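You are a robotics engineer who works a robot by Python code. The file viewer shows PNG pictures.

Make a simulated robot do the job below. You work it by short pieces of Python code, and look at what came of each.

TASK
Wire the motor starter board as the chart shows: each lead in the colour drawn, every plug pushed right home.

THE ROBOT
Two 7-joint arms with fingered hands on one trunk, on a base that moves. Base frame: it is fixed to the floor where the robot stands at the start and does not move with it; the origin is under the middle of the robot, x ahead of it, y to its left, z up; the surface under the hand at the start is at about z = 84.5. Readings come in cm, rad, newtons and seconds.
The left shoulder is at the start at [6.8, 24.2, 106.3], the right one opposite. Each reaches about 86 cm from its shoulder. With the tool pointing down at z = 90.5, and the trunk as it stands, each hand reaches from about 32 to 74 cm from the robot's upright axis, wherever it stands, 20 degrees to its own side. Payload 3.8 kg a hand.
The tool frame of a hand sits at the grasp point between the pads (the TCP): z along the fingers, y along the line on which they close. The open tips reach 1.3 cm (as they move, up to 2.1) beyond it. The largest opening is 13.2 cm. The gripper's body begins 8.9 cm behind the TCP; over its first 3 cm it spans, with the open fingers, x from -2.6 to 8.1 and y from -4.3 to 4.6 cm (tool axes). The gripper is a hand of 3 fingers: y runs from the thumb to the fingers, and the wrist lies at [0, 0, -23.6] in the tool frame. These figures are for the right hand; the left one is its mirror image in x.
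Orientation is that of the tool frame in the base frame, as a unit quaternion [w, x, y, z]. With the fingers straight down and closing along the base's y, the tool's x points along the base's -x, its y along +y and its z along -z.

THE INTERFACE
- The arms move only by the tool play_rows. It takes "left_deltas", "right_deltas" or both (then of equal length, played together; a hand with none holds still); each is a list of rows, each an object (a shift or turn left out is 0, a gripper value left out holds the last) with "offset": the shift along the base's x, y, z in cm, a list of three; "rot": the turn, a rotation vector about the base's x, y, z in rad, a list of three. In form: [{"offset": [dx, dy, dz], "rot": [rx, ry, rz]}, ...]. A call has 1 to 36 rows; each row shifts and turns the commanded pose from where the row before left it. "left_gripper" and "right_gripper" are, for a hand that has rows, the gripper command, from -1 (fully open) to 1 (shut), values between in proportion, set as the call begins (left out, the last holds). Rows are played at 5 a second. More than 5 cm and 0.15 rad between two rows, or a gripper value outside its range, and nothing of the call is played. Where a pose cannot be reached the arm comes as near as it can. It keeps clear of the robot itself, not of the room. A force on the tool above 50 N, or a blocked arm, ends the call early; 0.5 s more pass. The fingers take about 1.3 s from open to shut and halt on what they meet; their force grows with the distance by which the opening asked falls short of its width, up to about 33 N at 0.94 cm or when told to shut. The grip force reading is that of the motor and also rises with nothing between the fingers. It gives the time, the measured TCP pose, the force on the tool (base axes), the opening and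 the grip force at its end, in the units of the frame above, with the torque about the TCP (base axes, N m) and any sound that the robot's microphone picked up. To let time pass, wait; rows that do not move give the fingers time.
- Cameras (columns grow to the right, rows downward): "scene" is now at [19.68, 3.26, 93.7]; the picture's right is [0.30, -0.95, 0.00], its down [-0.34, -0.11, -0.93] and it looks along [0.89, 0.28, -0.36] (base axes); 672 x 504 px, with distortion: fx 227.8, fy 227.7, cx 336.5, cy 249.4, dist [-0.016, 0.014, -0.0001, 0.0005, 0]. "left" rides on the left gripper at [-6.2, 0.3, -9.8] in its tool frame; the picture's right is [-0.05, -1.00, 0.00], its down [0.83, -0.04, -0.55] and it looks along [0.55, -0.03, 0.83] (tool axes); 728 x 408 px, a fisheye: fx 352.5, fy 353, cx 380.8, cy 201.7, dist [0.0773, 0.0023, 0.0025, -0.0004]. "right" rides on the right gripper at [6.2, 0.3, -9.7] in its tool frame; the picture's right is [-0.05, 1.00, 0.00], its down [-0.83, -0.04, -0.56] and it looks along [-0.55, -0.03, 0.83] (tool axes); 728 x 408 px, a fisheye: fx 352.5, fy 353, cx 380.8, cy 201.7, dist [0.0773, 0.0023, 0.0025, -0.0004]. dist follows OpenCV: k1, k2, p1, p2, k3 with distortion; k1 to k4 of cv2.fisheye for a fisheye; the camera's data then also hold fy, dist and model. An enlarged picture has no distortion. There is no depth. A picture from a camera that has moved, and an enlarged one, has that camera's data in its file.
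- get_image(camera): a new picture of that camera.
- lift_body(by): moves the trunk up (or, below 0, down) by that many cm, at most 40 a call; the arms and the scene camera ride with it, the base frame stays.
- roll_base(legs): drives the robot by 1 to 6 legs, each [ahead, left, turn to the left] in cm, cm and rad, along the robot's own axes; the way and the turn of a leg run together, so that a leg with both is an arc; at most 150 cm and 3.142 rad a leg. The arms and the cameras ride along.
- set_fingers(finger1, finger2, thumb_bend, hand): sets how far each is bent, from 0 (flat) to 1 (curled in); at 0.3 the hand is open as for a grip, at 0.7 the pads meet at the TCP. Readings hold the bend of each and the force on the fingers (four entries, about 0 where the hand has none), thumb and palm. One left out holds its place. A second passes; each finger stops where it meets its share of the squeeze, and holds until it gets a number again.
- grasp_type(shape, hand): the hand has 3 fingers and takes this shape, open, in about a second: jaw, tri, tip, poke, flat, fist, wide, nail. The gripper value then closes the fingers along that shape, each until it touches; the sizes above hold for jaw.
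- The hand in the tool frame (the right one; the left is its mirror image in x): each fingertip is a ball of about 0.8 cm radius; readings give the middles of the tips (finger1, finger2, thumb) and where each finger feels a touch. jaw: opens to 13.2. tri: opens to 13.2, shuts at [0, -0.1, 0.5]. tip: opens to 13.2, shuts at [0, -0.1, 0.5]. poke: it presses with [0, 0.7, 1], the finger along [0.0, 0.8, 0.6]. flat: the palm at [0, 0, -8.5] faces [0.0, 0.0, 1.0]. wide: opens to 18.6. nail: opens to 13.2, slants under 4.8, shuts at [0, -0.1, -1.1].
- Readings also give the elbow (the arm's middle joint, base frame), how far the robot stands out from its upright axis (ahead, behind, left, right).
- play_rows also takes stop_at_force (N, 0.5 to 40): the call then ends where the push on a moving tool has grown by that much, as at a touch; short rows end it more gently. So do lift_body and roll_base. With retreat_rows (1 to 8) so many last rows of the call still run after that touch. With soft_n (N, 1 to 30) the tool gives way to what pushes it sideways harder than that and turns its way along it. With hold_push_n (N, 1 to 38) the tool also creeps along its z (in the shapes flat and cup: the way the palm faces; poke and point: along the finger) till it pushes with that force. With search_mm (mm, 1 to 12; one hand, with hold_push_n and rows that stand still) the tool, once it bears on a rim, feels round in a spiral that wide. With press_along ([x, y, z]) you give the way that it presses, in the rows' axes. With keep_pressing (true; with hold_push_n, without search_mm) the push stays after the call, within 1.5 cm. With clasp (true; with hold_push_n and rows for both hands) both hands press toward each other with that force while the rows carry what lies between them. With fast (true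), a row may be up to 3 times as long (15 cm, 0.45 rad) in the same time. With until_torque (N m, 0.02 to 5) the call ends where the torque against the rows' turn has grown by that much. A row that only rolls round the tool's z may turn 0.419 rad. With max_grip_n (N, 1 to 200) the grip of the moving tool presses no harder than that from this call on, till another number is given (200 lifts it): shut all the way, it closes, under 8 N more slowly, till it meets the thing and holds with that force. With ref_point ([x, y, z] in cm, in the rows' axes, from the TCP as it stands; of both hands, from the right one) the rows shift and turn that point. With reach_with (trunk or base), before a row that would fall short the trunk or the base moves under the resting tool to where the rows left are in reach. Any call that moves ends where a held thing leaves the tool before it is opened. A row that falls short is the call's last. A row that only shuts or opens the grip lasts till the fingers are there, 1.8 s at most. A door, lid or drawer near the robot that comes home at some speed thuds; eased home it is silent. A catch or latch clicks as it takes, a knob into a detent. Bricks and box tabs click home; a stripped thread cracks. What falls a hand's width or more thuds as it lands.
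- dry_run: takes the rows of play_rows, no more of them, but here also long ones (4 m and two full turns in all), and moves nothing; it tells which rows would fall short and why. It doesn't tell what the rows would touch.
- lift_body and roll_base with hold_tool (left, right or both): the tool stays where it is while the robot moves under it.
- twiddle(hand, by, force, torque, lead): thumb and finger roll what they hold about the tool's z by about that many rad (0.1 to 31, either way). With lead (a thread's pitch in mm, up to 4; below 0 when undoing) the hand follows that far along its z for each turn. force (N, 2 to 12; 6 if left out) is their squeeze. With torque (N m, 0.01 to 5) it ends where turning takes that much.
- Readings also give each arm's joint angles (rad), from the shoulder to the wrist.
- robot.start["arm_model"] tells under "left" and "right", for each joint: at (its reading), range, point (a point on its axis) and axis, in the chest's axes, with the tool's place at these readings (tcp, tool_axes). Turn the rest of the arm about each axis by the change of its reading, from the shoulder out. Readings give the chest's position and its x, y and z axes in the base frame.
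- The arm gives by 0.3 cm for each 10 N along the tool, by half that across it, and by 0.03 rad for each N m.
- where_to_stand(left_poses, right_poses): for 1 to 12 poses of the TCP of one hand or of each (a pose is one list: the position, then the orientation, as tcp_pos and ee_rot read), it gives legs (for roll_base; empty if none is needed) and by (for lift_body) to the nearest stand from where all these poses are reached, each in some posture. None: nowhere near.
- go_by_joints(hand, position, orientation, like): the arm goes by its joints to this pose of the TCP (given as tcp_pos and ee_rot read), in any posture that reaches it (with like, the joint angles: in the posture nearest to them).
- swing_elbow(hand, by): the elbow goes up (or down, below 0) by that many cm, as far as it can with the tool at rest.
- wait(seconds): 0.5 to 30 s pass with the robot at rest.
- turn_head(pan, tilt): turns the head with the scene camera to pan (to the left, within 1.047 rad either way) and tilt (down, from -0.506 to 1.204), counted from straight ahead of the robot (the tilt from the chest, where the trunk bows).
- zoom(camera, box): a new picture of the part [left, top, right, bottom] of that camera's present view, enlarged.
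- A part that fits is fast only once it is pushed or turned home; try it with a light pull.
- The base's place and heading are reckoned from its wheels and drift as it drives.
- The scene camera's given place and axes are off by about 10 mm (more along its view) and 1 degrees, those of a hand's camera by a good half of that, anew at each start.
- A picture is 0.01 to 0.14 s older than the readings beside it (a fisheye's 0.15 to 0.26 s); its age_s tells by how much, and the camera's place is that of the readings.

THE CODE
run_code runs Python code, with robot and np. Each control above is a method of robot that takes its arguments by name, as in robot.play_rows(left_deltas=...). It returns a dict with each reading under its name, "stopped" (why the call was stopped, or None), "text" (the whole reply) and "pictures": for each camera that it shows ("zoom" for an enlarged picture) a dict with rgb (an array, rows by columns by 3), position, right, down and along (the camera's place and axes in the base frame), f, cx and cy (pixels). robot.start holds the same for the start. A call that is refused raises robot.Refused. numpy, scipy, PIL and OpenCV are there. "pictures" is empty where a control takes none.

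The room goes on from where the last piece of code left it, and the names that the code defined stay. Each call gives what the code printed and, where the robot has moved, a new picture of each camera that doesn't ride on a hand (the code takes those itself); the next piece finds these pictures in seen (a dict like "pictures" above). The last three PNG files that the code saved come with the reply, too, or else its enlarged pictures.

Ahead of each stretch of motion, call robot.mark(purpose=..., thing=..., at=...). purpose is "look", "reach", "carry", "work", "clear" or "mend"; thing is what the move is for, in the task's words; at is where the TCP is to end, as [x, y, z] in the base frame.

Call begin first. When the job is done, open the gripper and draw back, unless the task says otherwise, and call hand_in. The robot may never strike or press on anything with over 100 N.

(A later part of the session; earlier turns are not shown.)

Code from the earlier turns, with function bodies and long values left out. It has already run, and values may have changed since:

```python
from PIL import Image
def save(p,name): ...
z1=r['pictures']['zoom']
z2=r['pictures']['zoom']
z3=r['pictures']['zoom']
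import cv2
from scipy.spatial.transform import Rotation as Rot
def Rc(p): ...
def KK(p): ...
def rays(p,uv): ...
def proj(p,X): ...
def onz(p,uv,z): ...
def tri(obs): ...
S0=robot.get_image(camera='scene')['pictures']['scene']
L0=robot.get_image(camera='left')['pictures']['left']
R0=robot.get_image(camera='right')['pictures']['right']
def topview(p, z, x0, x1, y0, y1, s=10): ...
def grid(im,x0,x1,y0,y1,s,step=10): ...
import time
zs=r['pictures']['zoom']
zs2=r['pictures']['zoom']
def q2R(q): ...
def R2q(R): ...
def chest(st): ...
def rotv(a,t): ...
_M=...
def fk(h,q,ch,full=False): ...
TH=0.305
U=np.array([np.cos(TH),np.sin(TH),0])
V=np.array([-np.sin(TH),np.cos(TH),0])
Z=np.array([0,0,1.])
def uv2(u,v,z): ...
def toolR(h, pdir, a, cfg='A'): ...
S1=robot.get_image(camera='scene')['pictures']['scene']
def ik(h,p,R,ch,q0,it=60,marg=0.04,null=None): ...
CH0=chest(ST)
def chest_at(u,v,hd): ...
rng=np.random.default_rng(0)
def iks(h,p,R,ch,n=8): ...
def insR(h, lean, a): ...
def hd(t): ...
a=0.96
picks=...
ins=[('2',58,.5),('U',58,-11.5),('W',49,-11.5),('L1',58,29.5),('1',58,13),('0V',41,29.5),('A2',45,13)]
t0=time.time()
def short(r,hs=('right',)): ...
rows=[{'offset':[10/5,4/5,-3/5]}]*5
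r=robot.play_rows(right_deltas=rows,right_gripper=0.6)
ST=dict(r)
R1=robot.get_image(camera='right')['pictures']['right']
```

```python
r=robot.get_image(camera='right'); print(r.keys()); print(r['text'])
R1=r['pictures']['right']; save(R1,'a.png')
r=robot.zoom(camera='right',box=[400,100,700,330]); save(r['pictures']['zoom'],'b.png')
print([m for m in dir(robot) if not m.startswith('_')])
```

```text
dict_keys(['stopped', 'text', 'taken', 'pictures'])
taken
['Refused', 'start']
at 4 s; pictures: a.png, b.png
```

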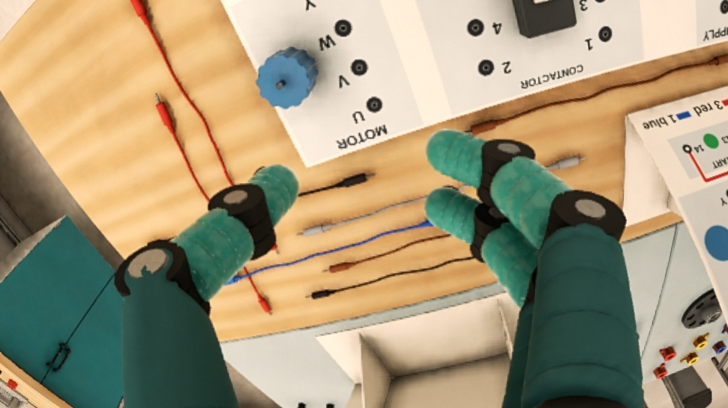

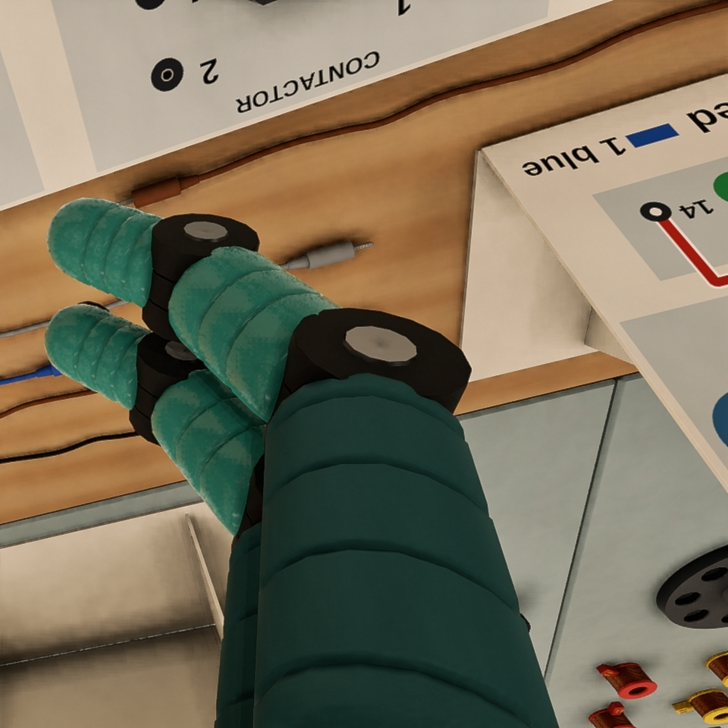

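```python
r=robot.wait(seconds=0.5); ST=dict(r); short(r)
R1=robot.get_image(camera='right')['pictures']['right']; save(R1,'a.png')
r=robot.zoom(camera='right',box=[200,60,560,340]); save(r['pictures']['zoom'],'b.png')
Image.fromarray(grid(topview(R1,81.2,45,100,-40,70,9),45,100,-40,70,9)).save('c.png')
```

```text
stopped: None clock 4.7
right pos [53.88, 7.07, 108.01] rot [0.0, 0.001, 1.0, -0.001] F [0.5, 0.2, 0.4] w 2.68 ff 0.0
  tips [[1.14, 1.63, 0.39], [-1.15, 1.68, 0.42], [0.02, -1.99, 0.23]] bend [0.65, 0.65, 0.61] fF [0.0, 0.0, 0.0, 0.1, 0.1, 0.0] q [2.487, 0.403, -1.344, 0.841, 1.922, -1.845, -0.532] elbow [37.06, -16.04, 122.46]
at 5 s; pictures: scene, a.png, b.png, c.png
```

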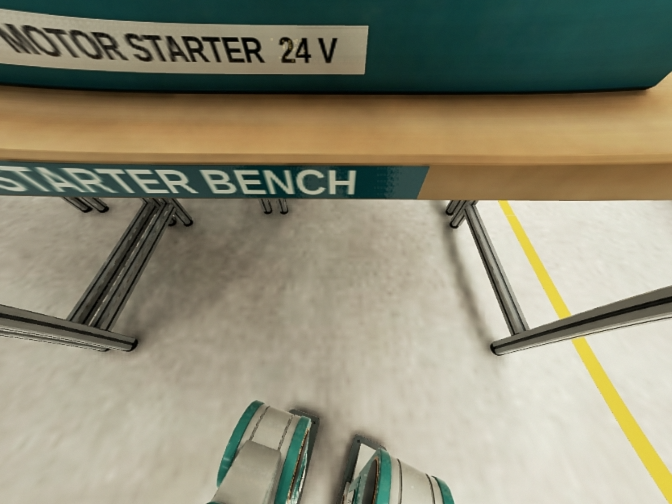

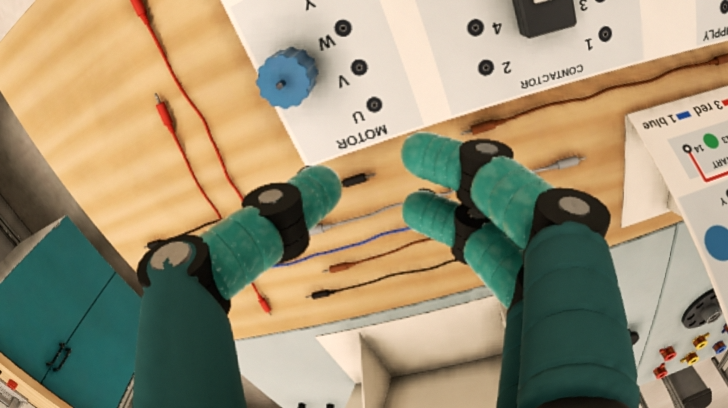

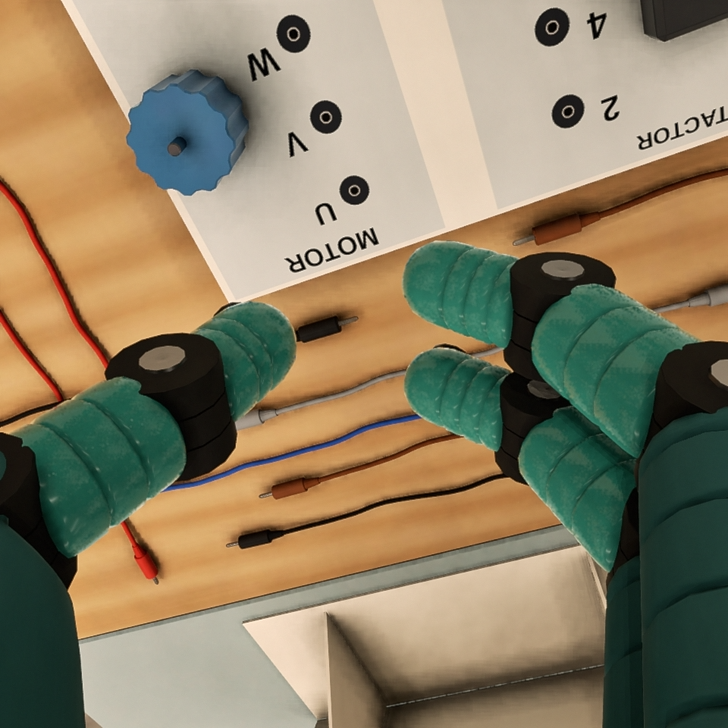

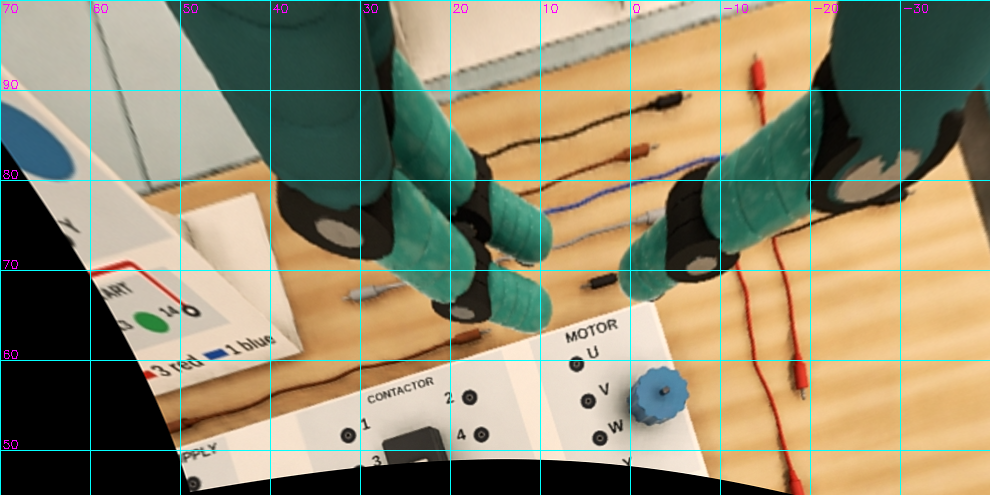

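```python
def tp(st,h): return np.array(st[h+'_tcp_pos']),q2R(st[h+'_ee_rot'])
p,R=tp(ST,'right')
def to_tool(pic,p,R):
    d=dict(pic); d['position']=R.T@(pic['position']-p)
    for k in ('right','down','along'): d[k]=R.T@pic[k]
    return d
T1=to_tool(R1,p,R); print(T1['position'],Rc(T1))
def onx(pic,uv,x):
    d=rays(pic,uv); t=(x-pic['position'][0])/d[:,0]; return pic['position']+d*t[:,None]
print('thumb hubs',onx(T1,[(272,196),(163,256)],1.0))
print('f1 hubs',onx(T1,[(487,149),(574,206)],2.17))
im=R1['rgb'].copy()
im=cv2.resize(im,None,fx=2,fy=2,interpolation=cv2.INTER_CUBIC)
for t in ST['right_fingertips']:
    t=np.array(t); d=t-T1['position']; d/=np.linalg.norm(d); e1=np.cross(d,[0,1,0]);e1/=np.linalg.norm(e1);e2=np.cross(d,e1)
    pts=proj(T1,[t+0.8*(np.cos(s)*e1+np.sin(s)*e2) for s in np.linspace(0,6.28,40)])
    cv2.polylines(im,[np.int32(pts*2+0.5)],True,(255,0,0),1)
Image.fromarray(im).save('a.png')
```

```text
[ 6.08  0.26 -9.72] [[-0.05 -0.83 -0.55]
 [ 1.   -0.04 -0.03]
 [-0.   -0.55  0.83]]
thumb hubs [[ 1.   -3.06 -1.56]
 [ 1.   -5.3  -4.06]]
f1 hubs [[ 2.17  2.82 -1.61]
 [ 2.17  3.98 -4.31]]
at 5 s; pictures: a.png
```

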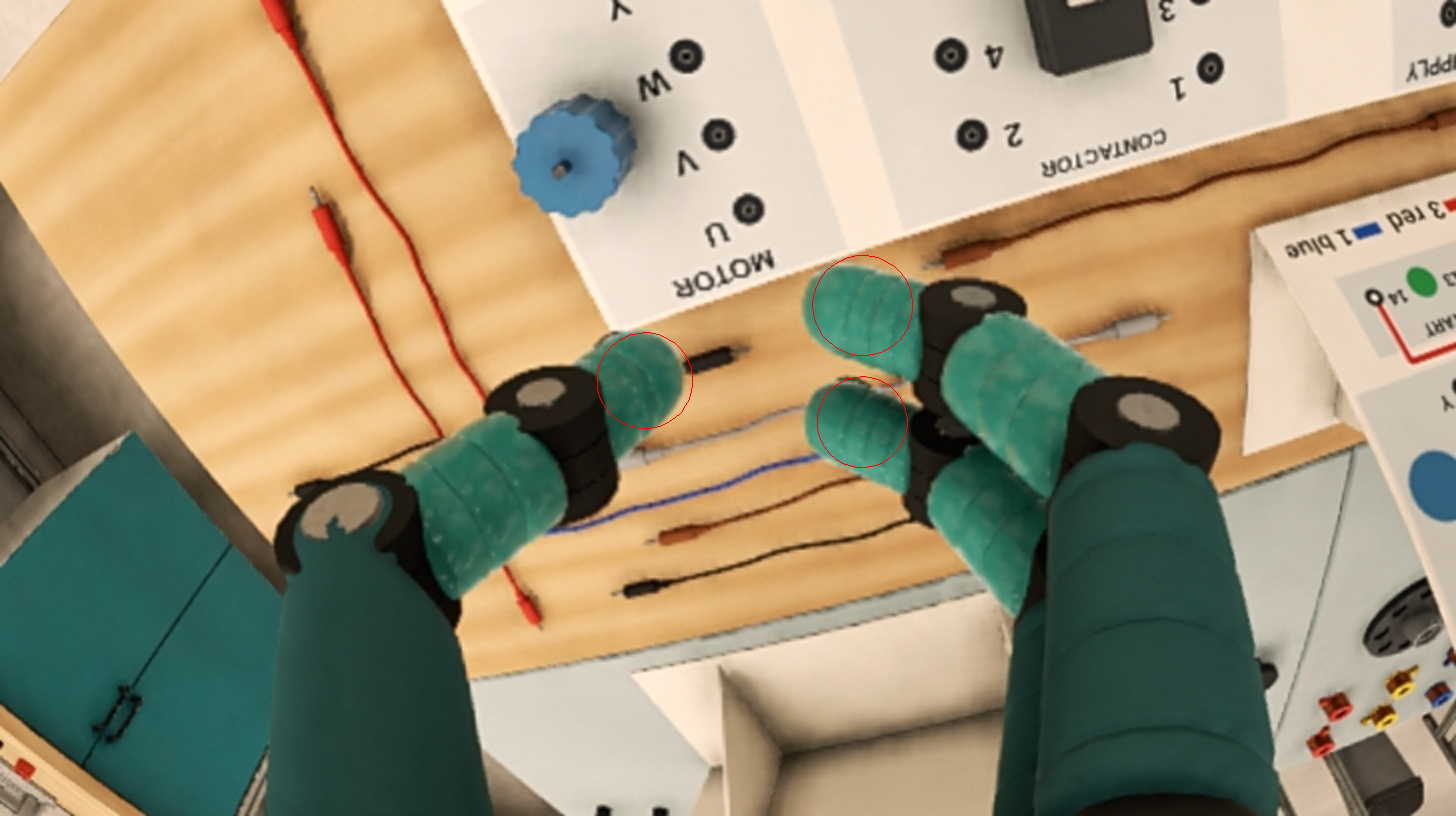

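```python
from scipy import ndimage as ndi
from scipy.optimize import least_squares
# rough places (base frame) from the top views
def guess(pic,uv): return onz(pic,[uv],84.3)[0]
G={'14':guess(R0,(316,13)),'Y':guess(R0,(377,83)),'W':guess(R0,(390,117)),'V':guess(R0,(401,147)),'U':guess(R0,(412,176)),
'A1':guess(R0,(481,48)),'6':guess(R0,(490,84)),'4':guess(R0,(498,117)),'2':guess(R0,(504,147)),
'A2':guess(R0,(594,17)),'5':guess(R0,(599,52)),'3':guess(R0,(602,86)),'1':guess(R0,(604,117)),
'L3':guess(R0,(710,25)),'L2':guess(R0,(709,56)),'L1':guess(R0,(708,86)),
'N':guess(L0,(404,92)),'0V':guess(L0,(412,124)),'24V':guess(L0,(419,154)),'11':guess(L0,(512,133)),'12':guess(L0,(578,119)),'13':guess(L0,(644,106))}
def patch(pic,c,half=2.0,s=30):
    g=np.arange(-half,half+1e-6,1/s); X,Y=np.meshgrid(g,g,indexing='ij')
    P=np.c_[c[0]+X.ravel(),c[1]+Y.ravel(),np.full(X.size,c[2])]
    uv=proj(pic,P).astype(np.float32); H,W=pic['rgb'].shape[:2]
    ok=((uv[:,0]>=0)&(uv[:,0]<W-1)&(uv[:,1]>=0)&(uv[:,1]<H-1)&((P-pic['position'])@pic['along']>0)).reshape(X.shape)
    return cv2.remap(pic['rgb'],uv[:,0].reshape(X.shape),uv[:,1].reshape(X.shape),cv2.INTER_LINEAR),ok,g
def find_socket(pic,c,half=2.2,s=30):
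    im,ok,g=patch(pic,c,half,s)
    if ok.mean()<0.5: return None
    gr=im.astype(float).max(2); hi=np.percentile(gr[ok],75); lo=np.percentile(gr[ok],2)
    if hi-lo<40: return None
    m=ndi.binary_fill_holes((gr<(hi+lo)/2)&ok); m=ndi.binary_opening(m,np.ones((5,5)))
    lab,n=ndi.label(m); best=None
    for i in range(1,n+1):
        b=lab==i; A=b.sum()/s/s
        if not 1.4<A<2.9: continue
        if (ndi.binary_dilation(b,iterations=2)&~ok).any() or b[0].any() or b[-1].any() or b[:,0].any() or b[:,-1].any(): continue
        ii,jj=np.nonzero(b); ev=np.linalg.eigvalsh(np.cov(ii,jj))/s/s
        if ev[1]/ev[0]>1.35 or abs(A/(4*np.pi*np.sqrt(ev.prod()))-1)>0.03: continue
        d=np.array([g[0]+ii.mean()/s,g[0]+jj.mean()/s,0])
        if best is None or np.linalg.norm(d)<np.linalg.norm(best[0]): best=(d,np.sqrt(A/np.pi))
    if best is None: return None
    return proj(pic,c+best[0])[0],best[1],best[0]
zl=[robot.zoom(camera='left',box=b)['pictures']['zoom'] for b in ([350,0,560,190],[490,0,728,170])]
zr1=[robot.zoom(camera='right',box=b)['pictures']['zoom'] for b in ([300,0,520,150],[520,0,728,130])]
for nm,pic in [('R0',R0),('z1',z1),('z2',z2),('z3',z3),('R1',R1),('zr1a',zr1[0]),('zr1b',zr1[1]),('L0',L0),('zla',zl[0]),('zlb',zl[1]),('S0',S0)]:
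    o={k:find_socket(pic,c) for k,c in G.items()}
    print(nm,{k:(round(v[1],2),np.round(v[2][:2],2).tolist()) for k,v in o.items() if v})
for k,c in G.items(): print(k,round(c@U,2),round(c@V,2),end=' | ')
Image.fromarray(np.zeros((4,4,3),np.uint8)).save('a.png')
```

```text
R0 {'14': (np.float64(0.77), [-0.04, -0.0]), 'Y': (np.float64(0.78), [-0.02, -0.04]), 'W': (np.float64(0.77), [-0.1, -0.05]), 'V': (np.float64(0.77), [0.02, 0.02]), 'U': (np.float64(0.78), [-0.06, -0.0]), 'A1': (np.float64(0.77), [-0.04, 0.04]), '6': (np.float64(0.78), [-0.09, 0.02]), '4': (np.float64(0.77), [-0.09, -0.02]), '2': (np.float64(0.77), [-0.04, 0.05]), 'A2': (np.float64(0.78), [-0.05, -0.03]), '5': (np.float64(0.78), [0.02, -0.1]), '3': (np.float64(0.77), [-0.05, -0.09]), '1': (np.float64(0.77), [-0.04, -0.08]), 'L3': (np.float64(0.77), [-0.05, -0.06]), 'L2': (np.float64(0.77), [-0.0, 0.06]), 'L1': (np.float64(0.77), [-0.04, -0.03])}
z1 {'14': (np.float64(0.79), [0.01, 0.05]), 'Y': (np.float64(0.79), [0.04, 0.01]), 'W': (np.float64(0.79), [-0.03, 0.01])}
z2 {'W': (np.float64(0.79), [-0.03, 0.01]), 'V': (np.float64(0.79), [0.1, 0.1]), 'U': (np.float64(0.79), [0.03, 0.07])}
z3 {'A1': (np.float64(0.79), [0.02, 0.09]), '6': (np.float64(0.79), [-0.03, 0.08]), '4': (np.float64(0.79), [-0.02, 0.04]), '2': (np.float64(0.79), [0.05, 0.11]), 'A2': (np.float64(0.79), [0.0, 0.02]), '5': (np.float64(0.79), [0.08, -0.03]), '3': (np.float64(0.79), [0.01, -0.02]), '1': (np.float64(0.79), [0.03, -0.01]), 'L2': (np.float64(0.79), [0.05, 0.13]), 'L1': (np.float64(0.79), [0.01, 0.04])}
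R1 {'W': (np.float64(0.77), [-0.04, 0.0]), 'V': (np.float64(0.77), [0.05, 0.09]), 'U': (np.float64(0.77), [-0.05, 0.07]), '4': (np.float64(0.78), [-0.07, -0.02]), '2': (np.float64(0.77), [-0.04, 0.04]), '1': (np.float64(0.77), [-0.1, -0.18])}
zr1a {'Y': (np.float64(0.79), [0.11, 0.06]), 'W': (np.float64(0.79), [0.01, 0.06]), 'V': (np.float64(0.79), [0.12, 0.16]), 'U': (np.float64(0.79), [0.03, 0.13]), '6': (np.float64(0.79), [-0.0, 0.07]), '4': (np.float64(0.79), [-0.02, 0.03]), '2': (np.float64(0.79), [0.03, 0.1])}
zr1b {'5': (np.float64(0.79), [0.06, -0.13]), '3': (np.float64(0.79), [-0.03, -0.12]), '1': (np.float64(0.79), [-0.05, -0.11])}
L0 {'14': (np.float64(0.76), [-0.88, 1.19]), 'Y': (np.float64(0.75), [-1.01, 1.25]), 'W': (np.float64(0.74), [-1.14, 1.3]), 'A1': (np.float64(0.76), [-1.16, 1.14]), '6': (np.float64(0.76), [-1.27, 1.18]), 'A2': (np.float64(0.75), [-1.32, 0.82]), '5': (np.float64(0.75), [-1.32, 0.79]), 'N': (np.float64(0.77), [0.02, 0.05]), '0V': (np.float64(0.75), [-0.03, 0.03]), '24V': (np.float64(0.76), [-0.05, 0.0]), '11': (np.float64(0.76), [-0.06, 0.08]), '12': (np.float64(0.75), [-0.0, 0.0]), '13': (np.float64(0.75), [0.0, 0.17])}
zla {'A2': (np.float64(0.78), [-1.39, 0.72]), '5': (np.float64(0.78), [-1.37, 0.7]), 'N': (np.float64(0.79), [-0.06, -0.04]), '0V': (np.float64(0.79), [-0.13, -0.06]), '24V': (np.float64(0.79), [-0.14, -0.1]), '11': (np.float64(0.78), [-0.13, -0.03])}
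zlb {'14': (np.float64(0.77), [-0.93, 1.08]), 'Y': (np.float64(0.77), [-1.05, 1.15]), 'W': (np.float64(0.77), [-1.18, 1.21]), 'V': (np.float64(0.77), [-1.12, 1.36]), 'A1': (np.float64(0.78), [-1.2, 1.05]), '6': (np.float64(0.78), [-1.31, 1.08]), '4': (np.float64(0.78), [-1.36, 1.1]), '2': (np.float64(0.78), [-1.36, 1.22]), 'A2': (np.float64(0.78), [-1.38, 0.73]), '5': (np.float64(0.78), [-1.36, 0.72]), '11': (np.float64(0.77), [-0.12, -0.01]), '12': (np.float64(0.77), [-0.07, -0.09]), '13': (np.float64(0.77), [-0.05, 0.06])}
S0 {'W': (np.float64(0.8), [-1.36, -0.55]), 'V': (np.float64(0.81), [-1.16, -0.45]), 'A1': (np.float64(0.79), [-1.14, -0.14]), '6': (np.float64(0.81), [-1.12, -0.14]), '4': (np.float64(0.8), [-0.99, -0.16]), '2': (np.float64(0.79), [-0.83, -0.09]), 'A2': (np.float64(0.79), [-1.06, 0.32]), 'N': (np.float64(0.8), [0.54, 0.94]), '11': (np.float64(0.81), [-0.2, -0.16]), '12': (np.float64(0.81), [-0.32, -0.89]), '13': (np.float64(0.79), [-0.53, -1.28])}
14 36.87 -14.76 | Y 45.81 -11.77 | W 49.86 -11.8 | V 53.69 -11.86 | U 57.75 -11.86 | A1 45.83 -0.41 | 6 49.87 -0.42 | 4 53.86 -0.38 | 2 57.77 -0.43 | A2 45.92 12.65 | 5 49.86 12.72 | 3 53.92 12.7 | 1 57.91 12.69 | L3 49.99 29.26 | L2 53.92 29.16 | L1 57.99 29.24 | N 44.66 30.08 | 0V 40.26 30.02 | 24V 35.82 30.0 | 11 35.98 17.06 | 12 36.1 7.28 | 13 36.19 -3.7 |
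at 5 s; pictures: none, as the robot has not moved
```

```python
_KK=KK
def KK(p): return np.array([[p['f'],0,p['cx']-0.5],[0,p.get('fy',p['f']),p['cy']-0.5],[0,0,1.]])
_proj=proj
def proj(p,X): return _proj(p,X)-0.5
NAMES=list(G); SK={k:np.array([G[k]@U,G[k]@V]) for k in NAMES}
CAL={c:np.zeros(6) for c in ('left','right','scene')}
BP=[np.array([0.,0.,TH])]; ZB=84.3; OBS=[]
def sock(k,s=None,SKK=None,bp=None,zb=None):
    b=bp if bp is not None else BP[-1 if s is None else s]; u,v=(SKK or SK)[k]; c,s_=np.cos(b[2]),np.sin(b[2])
    return np.array([b[0]+c*u-s_*v,b[1]+s_*u+c*v,ZB if zb is None else zb])
def corr(pic,cam,c=None):
    c=CAL[cam] if c is None else c
    d=dict(pic); R=Rot.from_matrix(Rc(pic)).as_matrix(); d['position']=pic['position']+R@c[:3]; R=R@Rot.from_rotvec(c[3:]).as_matrix()
    d['right'],d['down'],d['along']=R.T; return d
def add_obs(pic,cam,names=None,half=2.2,verbose=True,skip=()):
    pc=corr(pic,cam); got={}
    for k in (names or NAMES):
        if k in skip: continue
        o=find_socket(pc,sock(k),half)
        if o: got[k]=o
    if got:
        OBS.append(dict(cam=cam,pic={k:v for k,v in pic.items() if k!='rgb'},s=len(BP)-1,names=list(got),px=np.array([o[0] for o in got.values()])))
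    if verbose: print(cam,{k:np.round(o[2][:2],2).tolist() for k,o in got.items()})
    return got
def bundle(verbose=True):
    global ZB,SK
    nS=len(BP); n=len(NAMES)
    x0=np.r_[np.array([SK[k] for k in NAMES]).ravel(),ZB,CAL['left'],CAL['right'],CAL['scene'],np.array(BP[1:]).ravel(),np.zeros(6*len(OBS))]
    def un(x):
        S=x[:2*n].reshape(n,2); zb=x[2*n]; o=2*n+1
        cal={c:x[o+6*i:o+6*i+6] for i,c in enumerate(('left','right','scene'))}; o+=18
        bp=[BP[0]]+list(x[o:o+3*(nS-1)].reshape(-1,3)); o+=3*(nS-1)
        return S,zb,cal,bp,x[o:].reshape(-1,6)
    idx=[[NAMES.index(k) for k in ob['names']] for ob in OBS]
    def res(x,parts=False):
        S,zb,cal,bp,nz=un(x); out=[]
        for j,ob in enumerate(OBS):
            b=bp[ob['s']]; c,s=np.cos(b[2]),np.sin(b[2]); uv=S[idx[j]]
            P=np.c_[b[0]+c*uv[:,0]-s*uv[:,1],b[1]+s*uv[:,0]+c*uv[:,1],np.full(len(uv),zb)]
            pc=corr(ob['pic'],ob['cam'],cal[ob['cam']]+nz[j]); d=np.linalg.norm(P-pc['position'],axis=1)[:,None]
            sig=np.hypot(0.25,0.015*pc['f']/d)
            out.append(((proj(pc,P)-ob['px'])/sig).ravel())
        if parts: return out
        for c in cal: out.append(cal[c]/np.r_[[.5]*3,[.008]*3]/(1.8 if c=='scene' else 1))
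        for j,ob in enumerate(OBS): out.append(nz[j]/(np.r_[[.04]*3,[.0015]*3]*(3 if ob['cam']=='scene' else 1)))
        for i in range(1,nS): out.append((bp[i]-bp[i-1])/[3,3,.05])
        out.append([(zb-84.4)/.5])
        return np.concatenate(out)
    sol=least_squares(res,x0,loss='soft_l1',f_scale=2,max_nfev=15,x_scale='jac')
    S,ZB,cal,bp,nz=un(sol.x); SK={k:S[i].copy() for i,k in enumerate(NAMES)}
    for c in cal: CAL[c]=cal[c].copy()
    for i in range(1,nS): BP[i]=bp[i].copy()
    if verbose:
        print('ZB',round(ZB,3),'BP',np.round(BP[-1],3).tolist(),{c:np.round(CAL[c],4).tolist() for c in CAL}); print('rms',[round(float(np.sqrt((o**2).mean())),1) for o in res(sol.x,True)][-14:]); print('last nz',np.round(nz[-3:],3).tolist())
for pic in (R0,z1,z2,z3,zr1[0],zr1[1]): add_obs(pic,'right',verbose=False)
for pic in (L0,zl[0],zl[1]): add_obs(pic,'left',verbose=False)
add_obs(S0,'scene',verbose=False); add_obs(zs2,'scene')
bundle()
print({k:np.round(v,2).tolist() for k,v in SK.items()})
r=robot.zoom(camera='left',box=[20,0,240,220]); zl3=r['pictures']['zoom']
r=robot.zoom(camera='right',box=[230,190,450,330]); zr3=r['pictures']['zoom']; save(zr3,'a.png')
r=robot.zoom(camera='right',box=[450,30,728,240]); zr4=r['pictures']['zoom']; save(zr4,'b.png')
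```

```text
scene {}
ZB 84.225 BP [0.0, 0.0, 0.305] {'left': [-0.0144, -0.1231, -0.5447, 0.0069, 0.0007, -0.0003], 'right': [0.0044, -0.0161, -0.0284, 0.0005, -0.0, -0.0002], 'scene': [-0.0399, -0.2675, 0.2857, 0.002, 0.002, -0.0086]}
rms [1.5, 0.2, 0.6, 3.8, 1.1, 2.2, 4.9, 19.5, 10.7, 6.7]
last nz [[-0.026, 0.02, -0.207, 0.001, -0.0, -0.001], [0.012, -0.077, -0.307, 0.01, 0.002, 0.006], [-0.034, -0.111, 0.217, 0.0, 0.002, -0.004]]
{'14': [36.85, -14.71], 'Y': [45.84, -11.74], 'W': [49.83, -11.75], 'V': [53.83, -11.73], 'U': [57.78, -11.74], 'A1': [45.83, -0.16], '6': [49.82, -0.26], '4': [53.81, -0.26], '2': [57.8, -0.25], 'A2': [45.78, 12.96], '5': [49.85, 12.78], '3': [53.88, 12.74], '1': [57.87, 12.74], 'L3': [49.89, 29.5], 'L2': [53.95, 29.38], 'L1': [57.95, 29.36], 'N': [45.22, 29.88], '0V': [40.71, 29.83], '24V': [36.16, 29.77], '11': [36.33, 16.86], '12': [36.54, 6.61], '13': [36.74, -4.62]}
at 5 s; pictures: a.png, b.png
```

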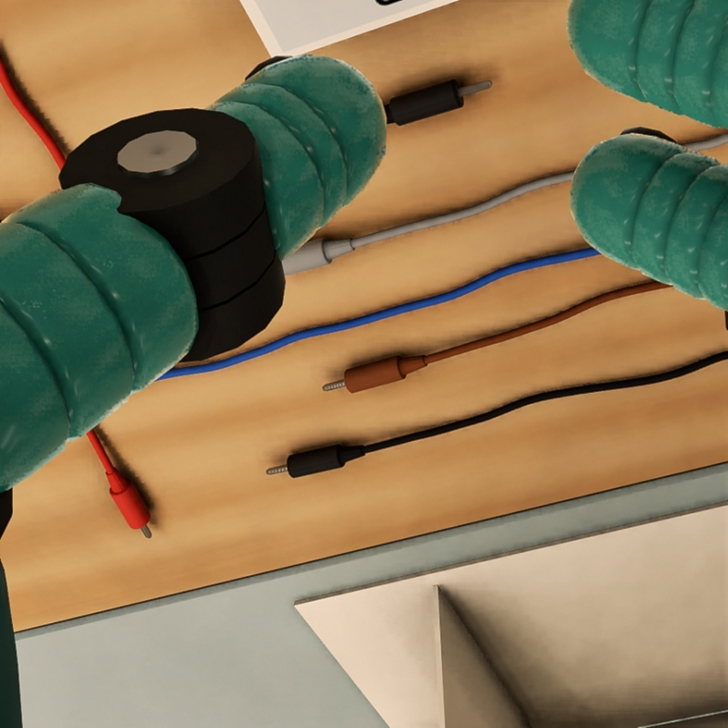

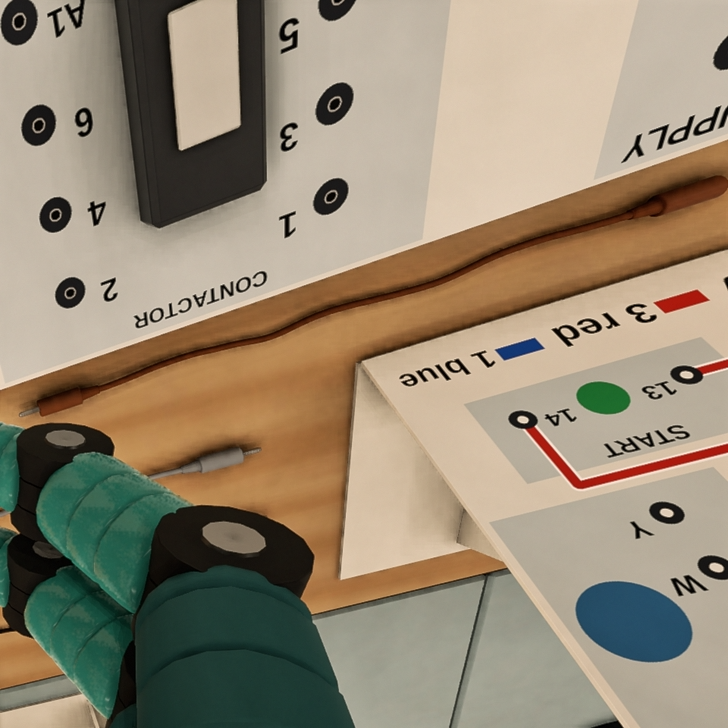

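```python
class _S: pass
def gn(res,x0,it=8,hub=2.5,**kw):
    x=np.array(x0,float)
    for k in range(it):
        r0=res(x); J=np.empty((len(r0),len(x)))
        for i in range(len(x)):
            xx=x.copy(); xx[i]+=1e-5; J[:,i]=(res(xx)-r0)/1e-5
        w=np.ones(len(r0)) if k<2 else np.sqrt(np.minimum(1,hub/np.maximum(np.abs(r0),1e-9)))
        Jw=J*w[:,None]; dx=-np.linalg.solve(Jw.T@Jw+1e-6*np.eye(len(x)),Jw.T@(r0*w)); x+=dx
        if k>=2 and np.abs(dx).max()<2e-3: break
    s=_S(); s.x=x; s.cov=np.linalg.inv(Jw.T@Jw+1e-6*np.eye(len(x))); global LASTSOL; LASTSOL=s; return s
least_squares=gn
t0=time.time(); bundle(); print(time.time()-t0)
print({k:np.round(v,2).tolist() for k,v in SK.items()})
def UV(P): P=np.atleast_2d(P); return np.c_[P@U,P@V,P[:,2]]
cr=lambda p:corr(p,'right'); cl=lambda p:corr(p,'left')
print('black1 tip',tri([(cr(z2),(556,265)),(cr(zr3),(491,85))]))
print('brown1 tip',tri([(cr(z2),(445,433)),(cr(zr3),(323,388))]))
print('brown2 tip',tri([(cr(z3),(85,377)),(cr(zr4),(19,414))]))
print('redB tip',tri([(corr(zs,'scene'),(351,239)),(cr(z1),(217,438))]))
for nm,pic,px in [('chartR',cr(zr4),[(362,359),(341,578)]),('chartL',cl(zl3),[(453,143)]),('grey2',cl(zl3),[(597,474),(562,428),(300,40)]),('redC',cl(zl3),[(577,517),(225,42),(185,0)]),('grey1L',cr(zr4),[(260,450),(200,464)]),('brn2',cr(z3),[(663,210),(600,229),(85,377),(140,366)])]:
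    print(nm,UV(onz(pic,px,80.9)))
print('board corners',UV(onz(cr(z1),[(289,23),(604,626)],ZB)),UV(onz(cr(z3),[(687,184)],ZB)),UV(onz(cl(L0),[(400,179)],ZB)))
```

```text
ZB 84.058 BP [0.0, 0.0, 0.305] {'left': [0.3767, -0.1278, -0.4872, 0.0068, -0.002, 0.0082], 'right': [0.2054, -0.5066, -0.4859, 0.004, -0.0049, -0.0091], 'scene': [-0.0635, -0.0083, 1.0517, 0.0004, -0.0064, -0.0099]}
rms [0.3, 0.2, 0.1, 0.2, 0.2, 0.1, 0.2, 0.1, 0.2, 0.2]
last nz [[-0.005, -0.001, -0.008, 0.0, -0.0, 0.0], [-0.01, -0.002, -0.001, 0.0, -0.0, 0.0], [-0.001, -0.0, 0.019, 0.0, -0.001, -0.001]]
2.383636474609375
{'14': [36.12, -14.63], 'Y': [45.13, -11.59], 'W': [49.14, -11.57], 'V': [53.14, -11.56], 'U': [57.14, -11.54], 'A1': [45.08, -0.06], '6': [49.08, -0.04], '4': [53.09, -0.03], '2': [57.09, -0.02], 'A2': [45.03, 12.97], '5': [49.04, 12.98], '3': [53.04, 12.99], '1': [57.04, 13.0], 'L3': [48.99, 29.51], 'L2': [52.98, 29.51], 'L1': [56.98, 29.51], 'N': [44.95, 29.5], '0V': [40.46, 29.48], '24V': [35.95, 29.46], '11': [36.0, 16.44], '12': [36.04, 6.41], '13': [36.08, -4.61]}
black1 tip (array([68.08,  5.68, 80.12]), [0.02, 0.02])
brown1 tip (array([84.11, -3.24, 80.38]), [0.0, 0.0])
brown2 tip (array([62.87, 15.73, 80.46]), [0.03, 0.03])
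redB tip (array([ 55.22, -20.31,  80.14]), [0.06, 0.06])
chartR [[68.24 17.08 80.9 ]
 [86.69 16.82 80.9 ]]
chartL [[69.03 59.15 80.9 ]]
grey2 [[48.69 62.98 80.9 ]
 [52.52 63.4  80.9 ]
 [75.11 64.15 80.9 ]]
redC [[45.91 66.7  80.9 ]
 [76.12 68.28 80.9 ]
 [78.03 68.84 80.9 ]]
grey1L [[72.73 11.01 80.9 ]
 [72.44  7.07 80.9 ]]
brn2 [[64.55 35.56 80.9 ]
 [64.6  31.92 80.9 ]
 [64.39 -3.88 80.9 ]
 [64.86  0.46 80.9 ]]
board corners [[ 33.14 -21.12  84.06]
 [ 61.24 -21.01  84.06]] [[60.98 33.03 84.06]] [[32.88 32.88 84.06]]
at 5 s; pictures: none, as the robot has not moved
```

```python
ZT=80.05; A_=np.radians(56); PSI=np.arcsin(1.17/2.9)
def gframe(h,a=A_):
    # plug axis p, pinch axis n (thumb->finger), w (toward camera side) in tool axes
    s=1 if h=='right' else -1
    xp=np.array([s*np.cos(PSI),np.sin(PSI),0]); n=np.array([-s*np.sin(PSI),np.cos(PSI),0]); z=np.array([0,0,1.])
    return np.sin(a)*z+np.cos(a)*xp, n, np.sin(a)*xp-np.cos(a)*z
PC={'right':np.array([-0.585,0.0,0.35]),'left':np.array([0.585,0.0,0.35])}
def frame2(a1,b1,a2,b2):
    def F(a,b):
        a=a/np.linalg.norm(a); b=b-a*(a@b); b=b/np.linalg.norm(b); return np.stack([a,b,np.cross(a,b)],1)
    return F(np.array(a2,float),np.array(b2,float))@F(np.array(a1,float),np.array(b1,float)).T
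def pick_pose(h,c,pd,a=A_):
    p,n,w=gframe(h,a); R=frame2(p,w,pd,Z); return c-R@PC[h],R
def ins_pose(h,c,phi,a=A_):
    p,n,w=gframe(h,a); R=frame2(p,w,-Z,-hd(phi)); return c-R@PC[h],R
def wrist(P): return P[0]-23.6*P[1][:,2]
# distance range of the wrist from the shoulder
ds=[]
for i in range(4000):
    m=_M['right']; q=rng.uniform(m['rg'][:,0],m['rg'][:,1]); p_,R_,P,A=fk('right',q,CH0,True); ds.append((q[3],np.linalg.norm(P[5]-np.array([6.8,-24.2,106.3]))))
ds=np.array(ds)
for lo in (0.03,0.4,2.2,2.4): 
    s=ds[(ds[:,0]>lo)&(ds[:,0]<lo+0.12),1]; print(lo,s.min(),s.max())
PK={'brn1L':(79,7.5,np.pi/2),'brn1R':(76,-21,-1.2),'gr1L':(72.5,7.5,np.pi/2),'gr1R':(72,-24.5,-np.pi/2),'blk1L':(66.5,-18.5,np.pi/2),'blk1R':(64,-27,-1.3),'blueL':(75.5,-10.5,np.pi/2),'blk2L':(84.5,2.5,np.pi/2),'blk2R':(83.7,-30,-np.pi/2)}
IN={'2':0.6,'U':0.1,'4':0.6,'V':0.1,'W':0.1,'6':0.6}
def stance_score(h,st,PK,IN,show=False):
    Rz=rotv(Z,TH+st[2]); S=uv2(st[0],st[1],0)+Rz@np.array([6.8,-24.2 if h=='right' else 24.2,106.3]); D={}
    for k,(u,v,t) in PK.items(): D[k]=np.linalg.norm(wrist(pick_pose(h,uv2(u,v,ZT+.85),hd(t)))-S)
    for k,ph in IN.items(): D[k]=np.linalg.norm(wrist(ins_pose(h,sock(k)+2.1*Z,ph))-S)
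    if show: print(st,UV(S),{k:round(float(d)) for k,d in D.items()})
    d=np.array(list(D.values())); return min(61-d.max(),d.min()-25)
P1={k:v for k,v in PK.items() if not k.startswith('blk2')}
best=sorted([(stance_score('right',(u,v,t),P1,IN),u,v,t) for u in (4,8,11) for v in range(-30,31,3) for t in (0,.2,.4,.6,.8)],reverse=True)[:10]
for b in best: print(round(b[0],1),end=' '); stance_score('right',b[1:],PK,IN,True)
```

```text
0.03 60.002606283895105 65.85037833016845
0.4 60.202753387964485 65.5449138142321
2.2 27.997016368967266 36.96162691828225
2.4 21.827070565951285 31.106197127523476
3.9 (11, -30, 0.8) [[ 33.1  -41.98 106.3 ]] {'brn1L': 56, 'brn1R': 55, 'gr1L': 51, 'gr1R': 55, 'blk1L': 35, 'blk1R': 44, 'blueL': 45, 'blk2L': 58, 'blk2R': 61, '2': 36, 'U': 31, '4': 35, 'V': 29, 'W': 29, '6': 34}
2.7 (8, -30, 0.8) [[ 30.1  -41.98 106.3 ]] {'brn1L': 58, 'brn1R': 57, 'gr1L': 53, 'gr1R': 57, 'blk1L': 38, 'blk1R': 46, 'blueL': 48, 'blk2L': 61, 'blk2R': 63, '2': 37, 'U': 32, '4': 36, 'V': 30, 'W': 29, '6': 35}
2.4 (11, -24, 0.6) [[ 30.28 -40.13 106.3 ]] {'brn1L': 57, 'brn1R': 55, 'gr1L': 52, 'gr1R': 56, 'blk1L': 38, 'blk1R': 45, 'blueL': 48, 'blk2L': 60, 'blk2R': 62, '2': 36, 'U': 30, '4': 34, 'V': 28, 'W': 27, '6': 33}
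2.3 (11, -27, 0.6) [[ 30.28 -43.13 106.3 ]] {'brn1L': 59, 'brn1R': 57, 'gr1L': 54, 'gr1R': 58, 'blk1L': 38, 'blk1R': 47, 'blueL': 48, 'blk2L': 61, 'blk2R': 64, '2': 38, 'U': 33, '4': 37, 'V': 31, 'W': 30, '6': 36}
1.3 (8, -27, 0.8) [[ 30.1  -38.98 106.3 ]] {'brn1L': 57, 'brn1R': 55, 'gr1L': 51, 'gr1R': 55, 'blk1L': 38, 'blk1R': 44, 'blueL': 47, 'blk2L': 60, 'blk2R': 62, '2': 35, 'U': 29, '4': 33, 'V': 27, 'W': 26, '6': 32}
1.2 (8, -24, 0.6) [[ 27.28 -40.13 106.3 ]] {'brn1L': 60, 'brn1R': 57, 'gr1L': 54, 'gr1R': 58, 'blk1L': 41, 'blk1R': 47, 'blueL': 50, 'blk2L': 63, 'blk2R': 65, '2': 37, 'U': 31, '4': 35, 'V': 30, 'W': 28, '6': 34}
1.0 (11, -18, 0.4) [[ 26.69 -37.64 106.3 ]] {'brn1L': 59, 'brn1R': 56, 'gr1L': 54, 'gr1R': 57, 'blk1L': 41, 'blk1R': 45, 'blueL': 51, 'blk2L': 62, 'blk2R': 64, '2': 35, 'U': 30, '4': 33, 'V': 28, 'W': 26, '6': 32}
0.9 (11, -27, 0.8) [[ 33.1  -38.98 106.3 ]] {'brn1L': 54, 'brn1R': 52, 'gr1L': 49, 'gr1R': 53, 'blk1L': 35, 'blk1R': 42, 'blueL': 45, 'blk2L': 57, 'blk2R': 59, '2': 33, 'U': 28, '4': 32, 'V': 27, 'W': 26, '6': 31}
0.7 (4, -27, 0.8) [[ 26.1  -38.98 106.3 ]] {'brn1L': 60, 'brn1R': 57, 'gr1L': 55, 'gr1R': 58, 'blk1L': 42, 'blk1R': 47, 'blueL': 51, 'blk2L': 63, 'blk2R': 66, '2': 37, 'U': 31, '4': 35, 'V': 29, 'W': 27, '6': 33}
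0.6 (11, -30, 0.6) [[ 30.28 -46.13 106.3 ]] {'brn1L': 60, 'brn1R': 59, 'gr1L': 55, 'gr1R': 60, 'blk1L': 39, 'blk1R': 49, 'blueL': 49, 'blk2L': 62, 'blk2R': 65, '2': 41, 'U': 35, '4': 40, 'V': 34, 'W': 33, '6': 39}
at 5 s; pictures: none, as the robot has not moved
```

```python
from scipy.spatial.transform import Slerp
def cur(h): return tp(ST,h)
def mkpath(start,wps,v=4.0,w=0.13,ease=True,rnd=0.35):
    # start,(p,R)...: rounded corners, eased ends -> list of poses
    K=[start]+list(wps); L=[max(np.linalg.norm(K[i+1][0]-K[i][0])/v,Rot.from_matrix(K[i+1][1]@K[i][1].T).magnitude()/w,1e-3) for i in range(len(K)-1)]
    T=np.r_[0,np.cumsum(L)]; sl=Slerp(T,Rot.from_matrix([k[1] for k in K])); Pk=np.array([k[0] for k in K])
    def raw(t): t=min(max(t,0),T[-1]); return np.array([np.interp(t,T,Pk[:,j]) for j in range(3)]),sl(t)
    def at(t):
        for i in range(1,len(K)-1):
            d=rnd*min(L[i-1],L[i])
            if abs(t-T[i])<d:
                s=(t-T[i]+d)/(2*d); ps=[raw(T[i]-d),raw(T[i]),raw(T[i]+d)]; ws=np.array([(1-s)**2,2*s*(1-s),s*s])
                rv=sum(wi*(q[1]*ps[1][1].inv()).as_rotvec() for wi,q in zip(ws,ps))
                return sum(wi*q[0] for wi,q in zip(ws,ps)),(Rot.from_rotvec(rv)*ps[1][1]).as_matrix()
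        p,r_=raw(t); return p,r_.as_matrix()
    if ease and T[-1]>1.5:
        n=int(np.ceil(T[-1]+1.3)); st=np.ones(n); st[0]=0.55; st[-1]=0.4; st[-2]=min(st[-2],0.8)
    else: n=int(np.ceil(T[-1])); st=np.ones(n)
    ts=np.cumsum(st)/st.sum()*T[-1]
    return [at(t) for t in ts]
def torows(start,poses):
    rows=[];p,R=start
    for q,Q in poses:
        rows.append({'offset':[float(x) for x in q-p],'rot':[float(x) for x in Rot.from_matrix(Q@R.T).as_rotvec()]});p,R=q,Q
    return rows
def hand_spheres(h,op=0.4):
    s=1 if h=='right' else -1; S=[]
    for y,z,r_,k in [(-1.33,.3,.8,1),(-1.9,-.6,.9,.9),(-2.5,-1.55,1.1,.75),(-3.6,-2.8,1.05,.6),(-4.7,-4.1,1.3,.45),(-4.3,-6,1.3,.3),(-3.6,-8,1.4,.1)]: S.append((0,y-op*k,z,r_,'thumb'))
    for x,nm in ((1.17,'f1'),(-1.17,'f2')):
        for y,z,r_,k in [(1.33,.4,.8,1),(1.9,-.6,.9,.9),(2.55,-1.6,1.1,.75),(3.2,-3,1.05,.6),(3.8,-4.3,1.3,.45),(3.6,-6.2,1.3,.3),(3.3,-8,1.4,.1)]: S.append((s*x,y+op*k,z,r_,nm))
    for z in (-10.8,-13.5):
        for y in (-2,2): S.append((0,y,z,2.9,'palm'))
    for y in (-1,1.6): S.append((s*6.4,y,-10.4,2.0,'cam'))
    S+= [(s*3.5,0.3,-11,2.2,'cam'),(0,0,-17.5,4.5,'wrist'),(0,0,-23.6,5.5,'wrist')]
    return np.array([x[:3] for x in S]),np.array([x[3] for x in S]),[x[4] for x in S]
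def toB(P):
    b=BP[-1]; P=np.atleast_2d(P); c,s=np.cos(b[2]),np.sin(b[2]); d=P[:,:2]-b[:2]
    return np.c_[c*d[:,0]+s*d[:,1],-s*d[:,0]+c*d[:,1],P[:,2]]
def frB(u,v,z):
    b=BP[-1]; c,s=np.cos(b[2]),np.sin(b[2]); return np.array([b[0]+c*u-s*v,b[1]+s*u+c*v,z])
def dbox(Q,lo,hi):
    d=np.maximum(np.array(lo)-Q,Q-np.array(hi)); return np.linalg.norm(np.maximum(d,0),axis=1)+np.minimum(d.max(1),0)
def dcyl(Q,c,r_,ztop):
    d=np.c_[np.hypot(Q[:,0]-c[0],Q[:,1]-c[1])-r_,Q[:,2]-ztop]; return np.linalg.norm(np.maximum(d,0),axis=1)+np.minimum(d.max(1),0)
PLUGGED={}; CHL=np.radians(18)
def obst(P):
    Q=toB(P); D={'table':dbox(Q,[29,-65,ZT-4],[90,75,ZT]),'board':dbox(Q,[33,-21,70],[61,33,ZB]),'contactor':dbox(Q,[45.8,4.2,70],[56,8.8,ZB+2.3]),
     'motor':np.minimum(dcyl(Q,(52,-17.4),2.4,ZB+4.2),dcyl(Q,(52,-17.4),.3,ZB+5.7)),'start':dcyl(Q,(36.1,-9.6),1.7,ZB+.8),'stop':dcyl(Q,(36,11.4),1.7,ZB+.8)}
    du=Q[:,0]-68.4; dz=Q[:,2]-ZT; D['chart']=dbox(np.c_[du*np.cos(CHL)-dz*np.sin(CHL),Q[:,1],du*np.sin(CHL)+dz*np.cos(CHL)],[0,17,0],[.6,59.2,28])
    for k in PLUGGED: D['plug'+k]=np.minimum(dcyl(Q,SK[k],.65,ZB+2.8),dcyl(Q,SK[k],.3,ZB+4.6))
    return D
def clear(h,poses,op=0.4,thr=1.5,show=True):
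    C,r_,nm=hand_spheres(h,op); out={}
    for i,(p,R) in enumerate(poses):
        for k,d in obst(p+C@R.T).items():
            d=d-r_; j=d.argmin()
            if k not in out or d[j]<out[k][0]: out[k]=(round(float(d[j]),2),nm[j],i)
    if show: print('clear',{k:v for k,v in out.items() if v[0]<thr})
    return out
def dry(h,poses,start=None):
    rows=torows(start or cur(h),poses)
    if len(rows)>36:
        idx=np.unique(np.round(np.linspace(0,len(poses)-1,36)).astype(int)); rows=torows(start or cur(h),[poses[i] for i in idx])
    t=robot.dry_run(**{h+'_deltas':rows})['text']; return t
def play(h,poses,grip=None,**kw):
    global ST
    rows=torows(cur(h),poses); 
    for i in range(0,len(rows),36):
        a={h+'_deltas':rows[i:i+36]}
        if grip is not None and i==0: a[h+'_gripper']=grip
        r=robot.play_rows(**a,**kw); ST=dict(r)
        if r['stopped']: break
    p,R=cur(h); print('stopped:',r['stopped'],'t',r['clock'],'err',np.round(p-poses[-1][0],2),round(Rot.from_matrix(R@poses[-1][1].T).magnitude(),3),'F',r[h+'_ft_force'],'w',r[h+'_gripper_width'],'q',np.round(r[h+'_joint angles'],2),'elbow',UV(np.array(r[h+'_elbow']))[0])
    return r
def roll_to(u,v,t):
    global ST
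    x,y,hh=ST['robot x, y, heading']; tg=frB(u,v,0); d=rotv(Z,-hh)@(tg-np.array([x,y,0])); th=BP[-1][2]+t-hh
    if abs(th)>1e-3:
        M=np.array([[np.sin(th),-(1-np.cos(th))],[1-np.cos(th),np.sin(th)]])/th; d=np.linalg.solve(M,d[:2])
    r=robot.roll_base(legs=[[float(d[0]),float(d[1]),float(th)]]); ST=dict(r); BP.append(BP[-1].copy())
    print('roll',r['stopped'],r['clock'],r['robot x, y, heading'],'target',tg[:2],BP[-1][2]+t); return r
cs=corr(S1,'scene'); print('table legs',UV(onz(cs,[(497,349),(134,345)],0)),'edge',UV(onz(cs,[(340,165)],ZT)))
cS=corr(S0,'scene'); cR=corr(R0,'right')
print('motor top',UV(tri([(cS,(452,191)),(corr(z1,'right'),(575,490))])[0]),'contactor',UV(tri([(cS,(233,234)),(corr(z3,'right'),(274,47))])[0]))
d=rays(cS,[(255,104)])[0]; t=(17-UV(cS['position'])[0,1])/(d@V); print('chart top right',UV(cS['position']+t*d))
```

```text
table legs [[ 31.96 -59.57   0.  ]
 [ 31.58  69.61   0.  ]] edge [[26.36 -2.84 80.05]]
motor top [[ 50.83 -17.31  89.96]] contactor [[44.25  8.79 85.94]]
chart top right [[ 81.65  17.   105.82]]
at 5 s; pictures: none, as the robot has not moved
```

```python
CHL=np.radians(27)
def obst(P):
    Q=toB(P); D={'table':dbox(Q,[26.4,-65,ZT-4],[90,75,ZT]),'board':dbox(Q,[33,-21,70],[61,33,ZB]),'contactor':dbox(Q,[44,4.2,70],[54.5,8.8,ZB+2.2]),
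     'motor':np.minimum(dcyl(Q,(51,-17.4),2.4,ZB+4.4),dcyl(Q,(51,-17.4),.3,ZB+6)),'start':dcyl(Q,(36.1,-9.6),1.7,ZB+.8),'stop':dcyl(Q,(36,11.4),1.7,ZB+.8)}
    du=Q[:,0]-68.4; dz=Q[:,2]-ZT; D['chart']=dbox(np.c_[du*np.cos(CHL)-dz*np.sin(CHL),Q[:,1],du*np.sin(CHL)+dz*np.cos(CHL)],[0,17,0],[.6,59.2,29])
    for k in PLUGGED: D['plug'+k]=np.minimum(dcyl(Q,SK[k],.65,ZB+2.8),dcyl(Q,SK[k],.3,ZB+4.6))
    return D
robot.mark(purpose='reach',thing='brown lead plug',at=[47.6,35,108])
r=robot.turn_head(pan=-0.3,tilt=0.36); ST=dict(r)
r=roll_to(8,-6,0.35); short(r); print(r['stands out'])
Rr=robot.get_image(camera='right')['pictures']['right']; save(Rr,'a.png')
Ss=robot.get_image(camera='scene')['pictures']['scene']
g1=add_obs(Rr,'right'); g2=add_obs(Ss,'scene')
```

```text
roll None 8.4 [9.23, -3.44, 0.637] target [ 9.43 -3.32] 0.655
stopped: None clock 8.4
right pos [47.98, 34.35, 108.08] rot [0.0, -0.313, 0.95, 0.0] F [-0.9, 0.7, -0.8] w 2.77 ff 0.0
  tips [[1.18, 2.08, 0.53], [-1.25, 2.07, 0.53], [0.0, -2.26, 0.39]] bend [0.63, 0.63, 0.62] fF [0.0, 0.1, 0.1, 0.0, 0.0, 0.0] q [2.489, 0.403, -1.344, 0.841, 1.922, -1.845, -0.534] elbow [48.33, 5.68, 122.41]
[58.8, 28.0, 55.9, 30.2]
right {'U': [-0.0, -1.35], '2': [0.16, -1.24], '3': [0.29, -1.06], '1': [0.34, -1.1], 'L3': [0.48, -0.86], 'L2': [0.53, -0.9], 'L1': [0.56, -0.96]}
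scene {'Y': [-0.09, -0.6], 'W': [-0.07, -0.67], 'V': [-0.04, -0.72], 'U': [0.02, -0.76], 'A1': [0.09, -0.55], '6': [0.14, -0.59], '4': [0.18, -0.65], '2': [0.15, -0.73], 'A2': [0.3, -0.46], 'L3': [0.56, -0.33], 'L2': [0.62, -0.35], '12': [0.15, -0.37], '13': [-0.02, -0.43]}
at 8 s; pictures: scene, a.png
```

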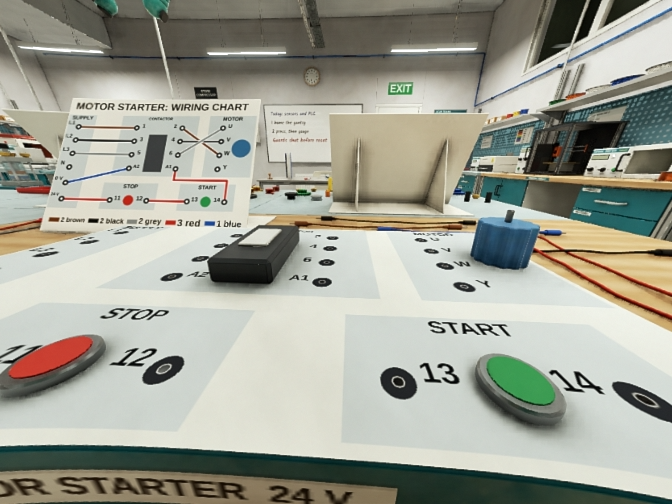

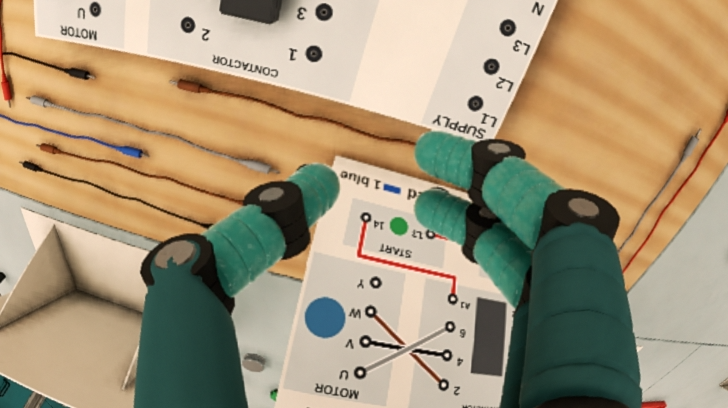

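```python
def zoom(cam,box): return robot.zoom(camera=cam,box=[int(round(b)) for b in box])['pictures']['zoom']
za=zoom('right',[60,0,360,200]); zb_=zoom('right',[300,0,560,140]); zc=zoom('right',[150,45,230,125])
add_obs(za,'right'); add_obs(zb_,'right'); bundle()
save(za,'a.png'); save(zc,'b.png')
```

```text
right {'V': [-0.05, -1.32], 'U': [0.0, -1.37], '6': [0.08, -1.12], '4': [0.12, -1.18], '2': [0.16, -1.23], 'A2': [0.22, -0.93], '5': [0.26, -0.98], '3': [0.3, -1.03], '1': [0.35, -1.08]}
right {'5': [0.26, -0.98], '3': [0.3, -1.03], '1': [0.35, -1.09], 'L3': [0.48, -0.83], 'L2': [0.53, -0.86], 'L1': [0.57, -0.91], 'N': [0.48, -0.77]}
ZB 84.115 BP [-0.151, -0.006, 0.289] {'left': [0.5828, -0.3241, -0.6615, 0.0063, -0.0026, 0.0066], 'right': [0.0375, -0.3563, -0.2652, 0.002, -0.0012, -0.0086], 'scene': [0.2062, -0.126, 1.2652, 0.0003, -0.0075, -0.0106]}
rms [0.3, 0.1, 0.2, 0.1, 0.3, 0.4, 0.2, 0.2, 0.2, 0.3, 0.2, 0.2, 0.2, 0.2]
last nz [[0.058, 0.02, -0.038, -0.0, 0.001, -0.0], [-0.009, -0.016, 0.023, 0.0, 0.0, -0.0], [0.0, -0.015, 0.025, 0.0, 0.0, -0.0]]
at 8 s; pictures: a.png, b.png
```

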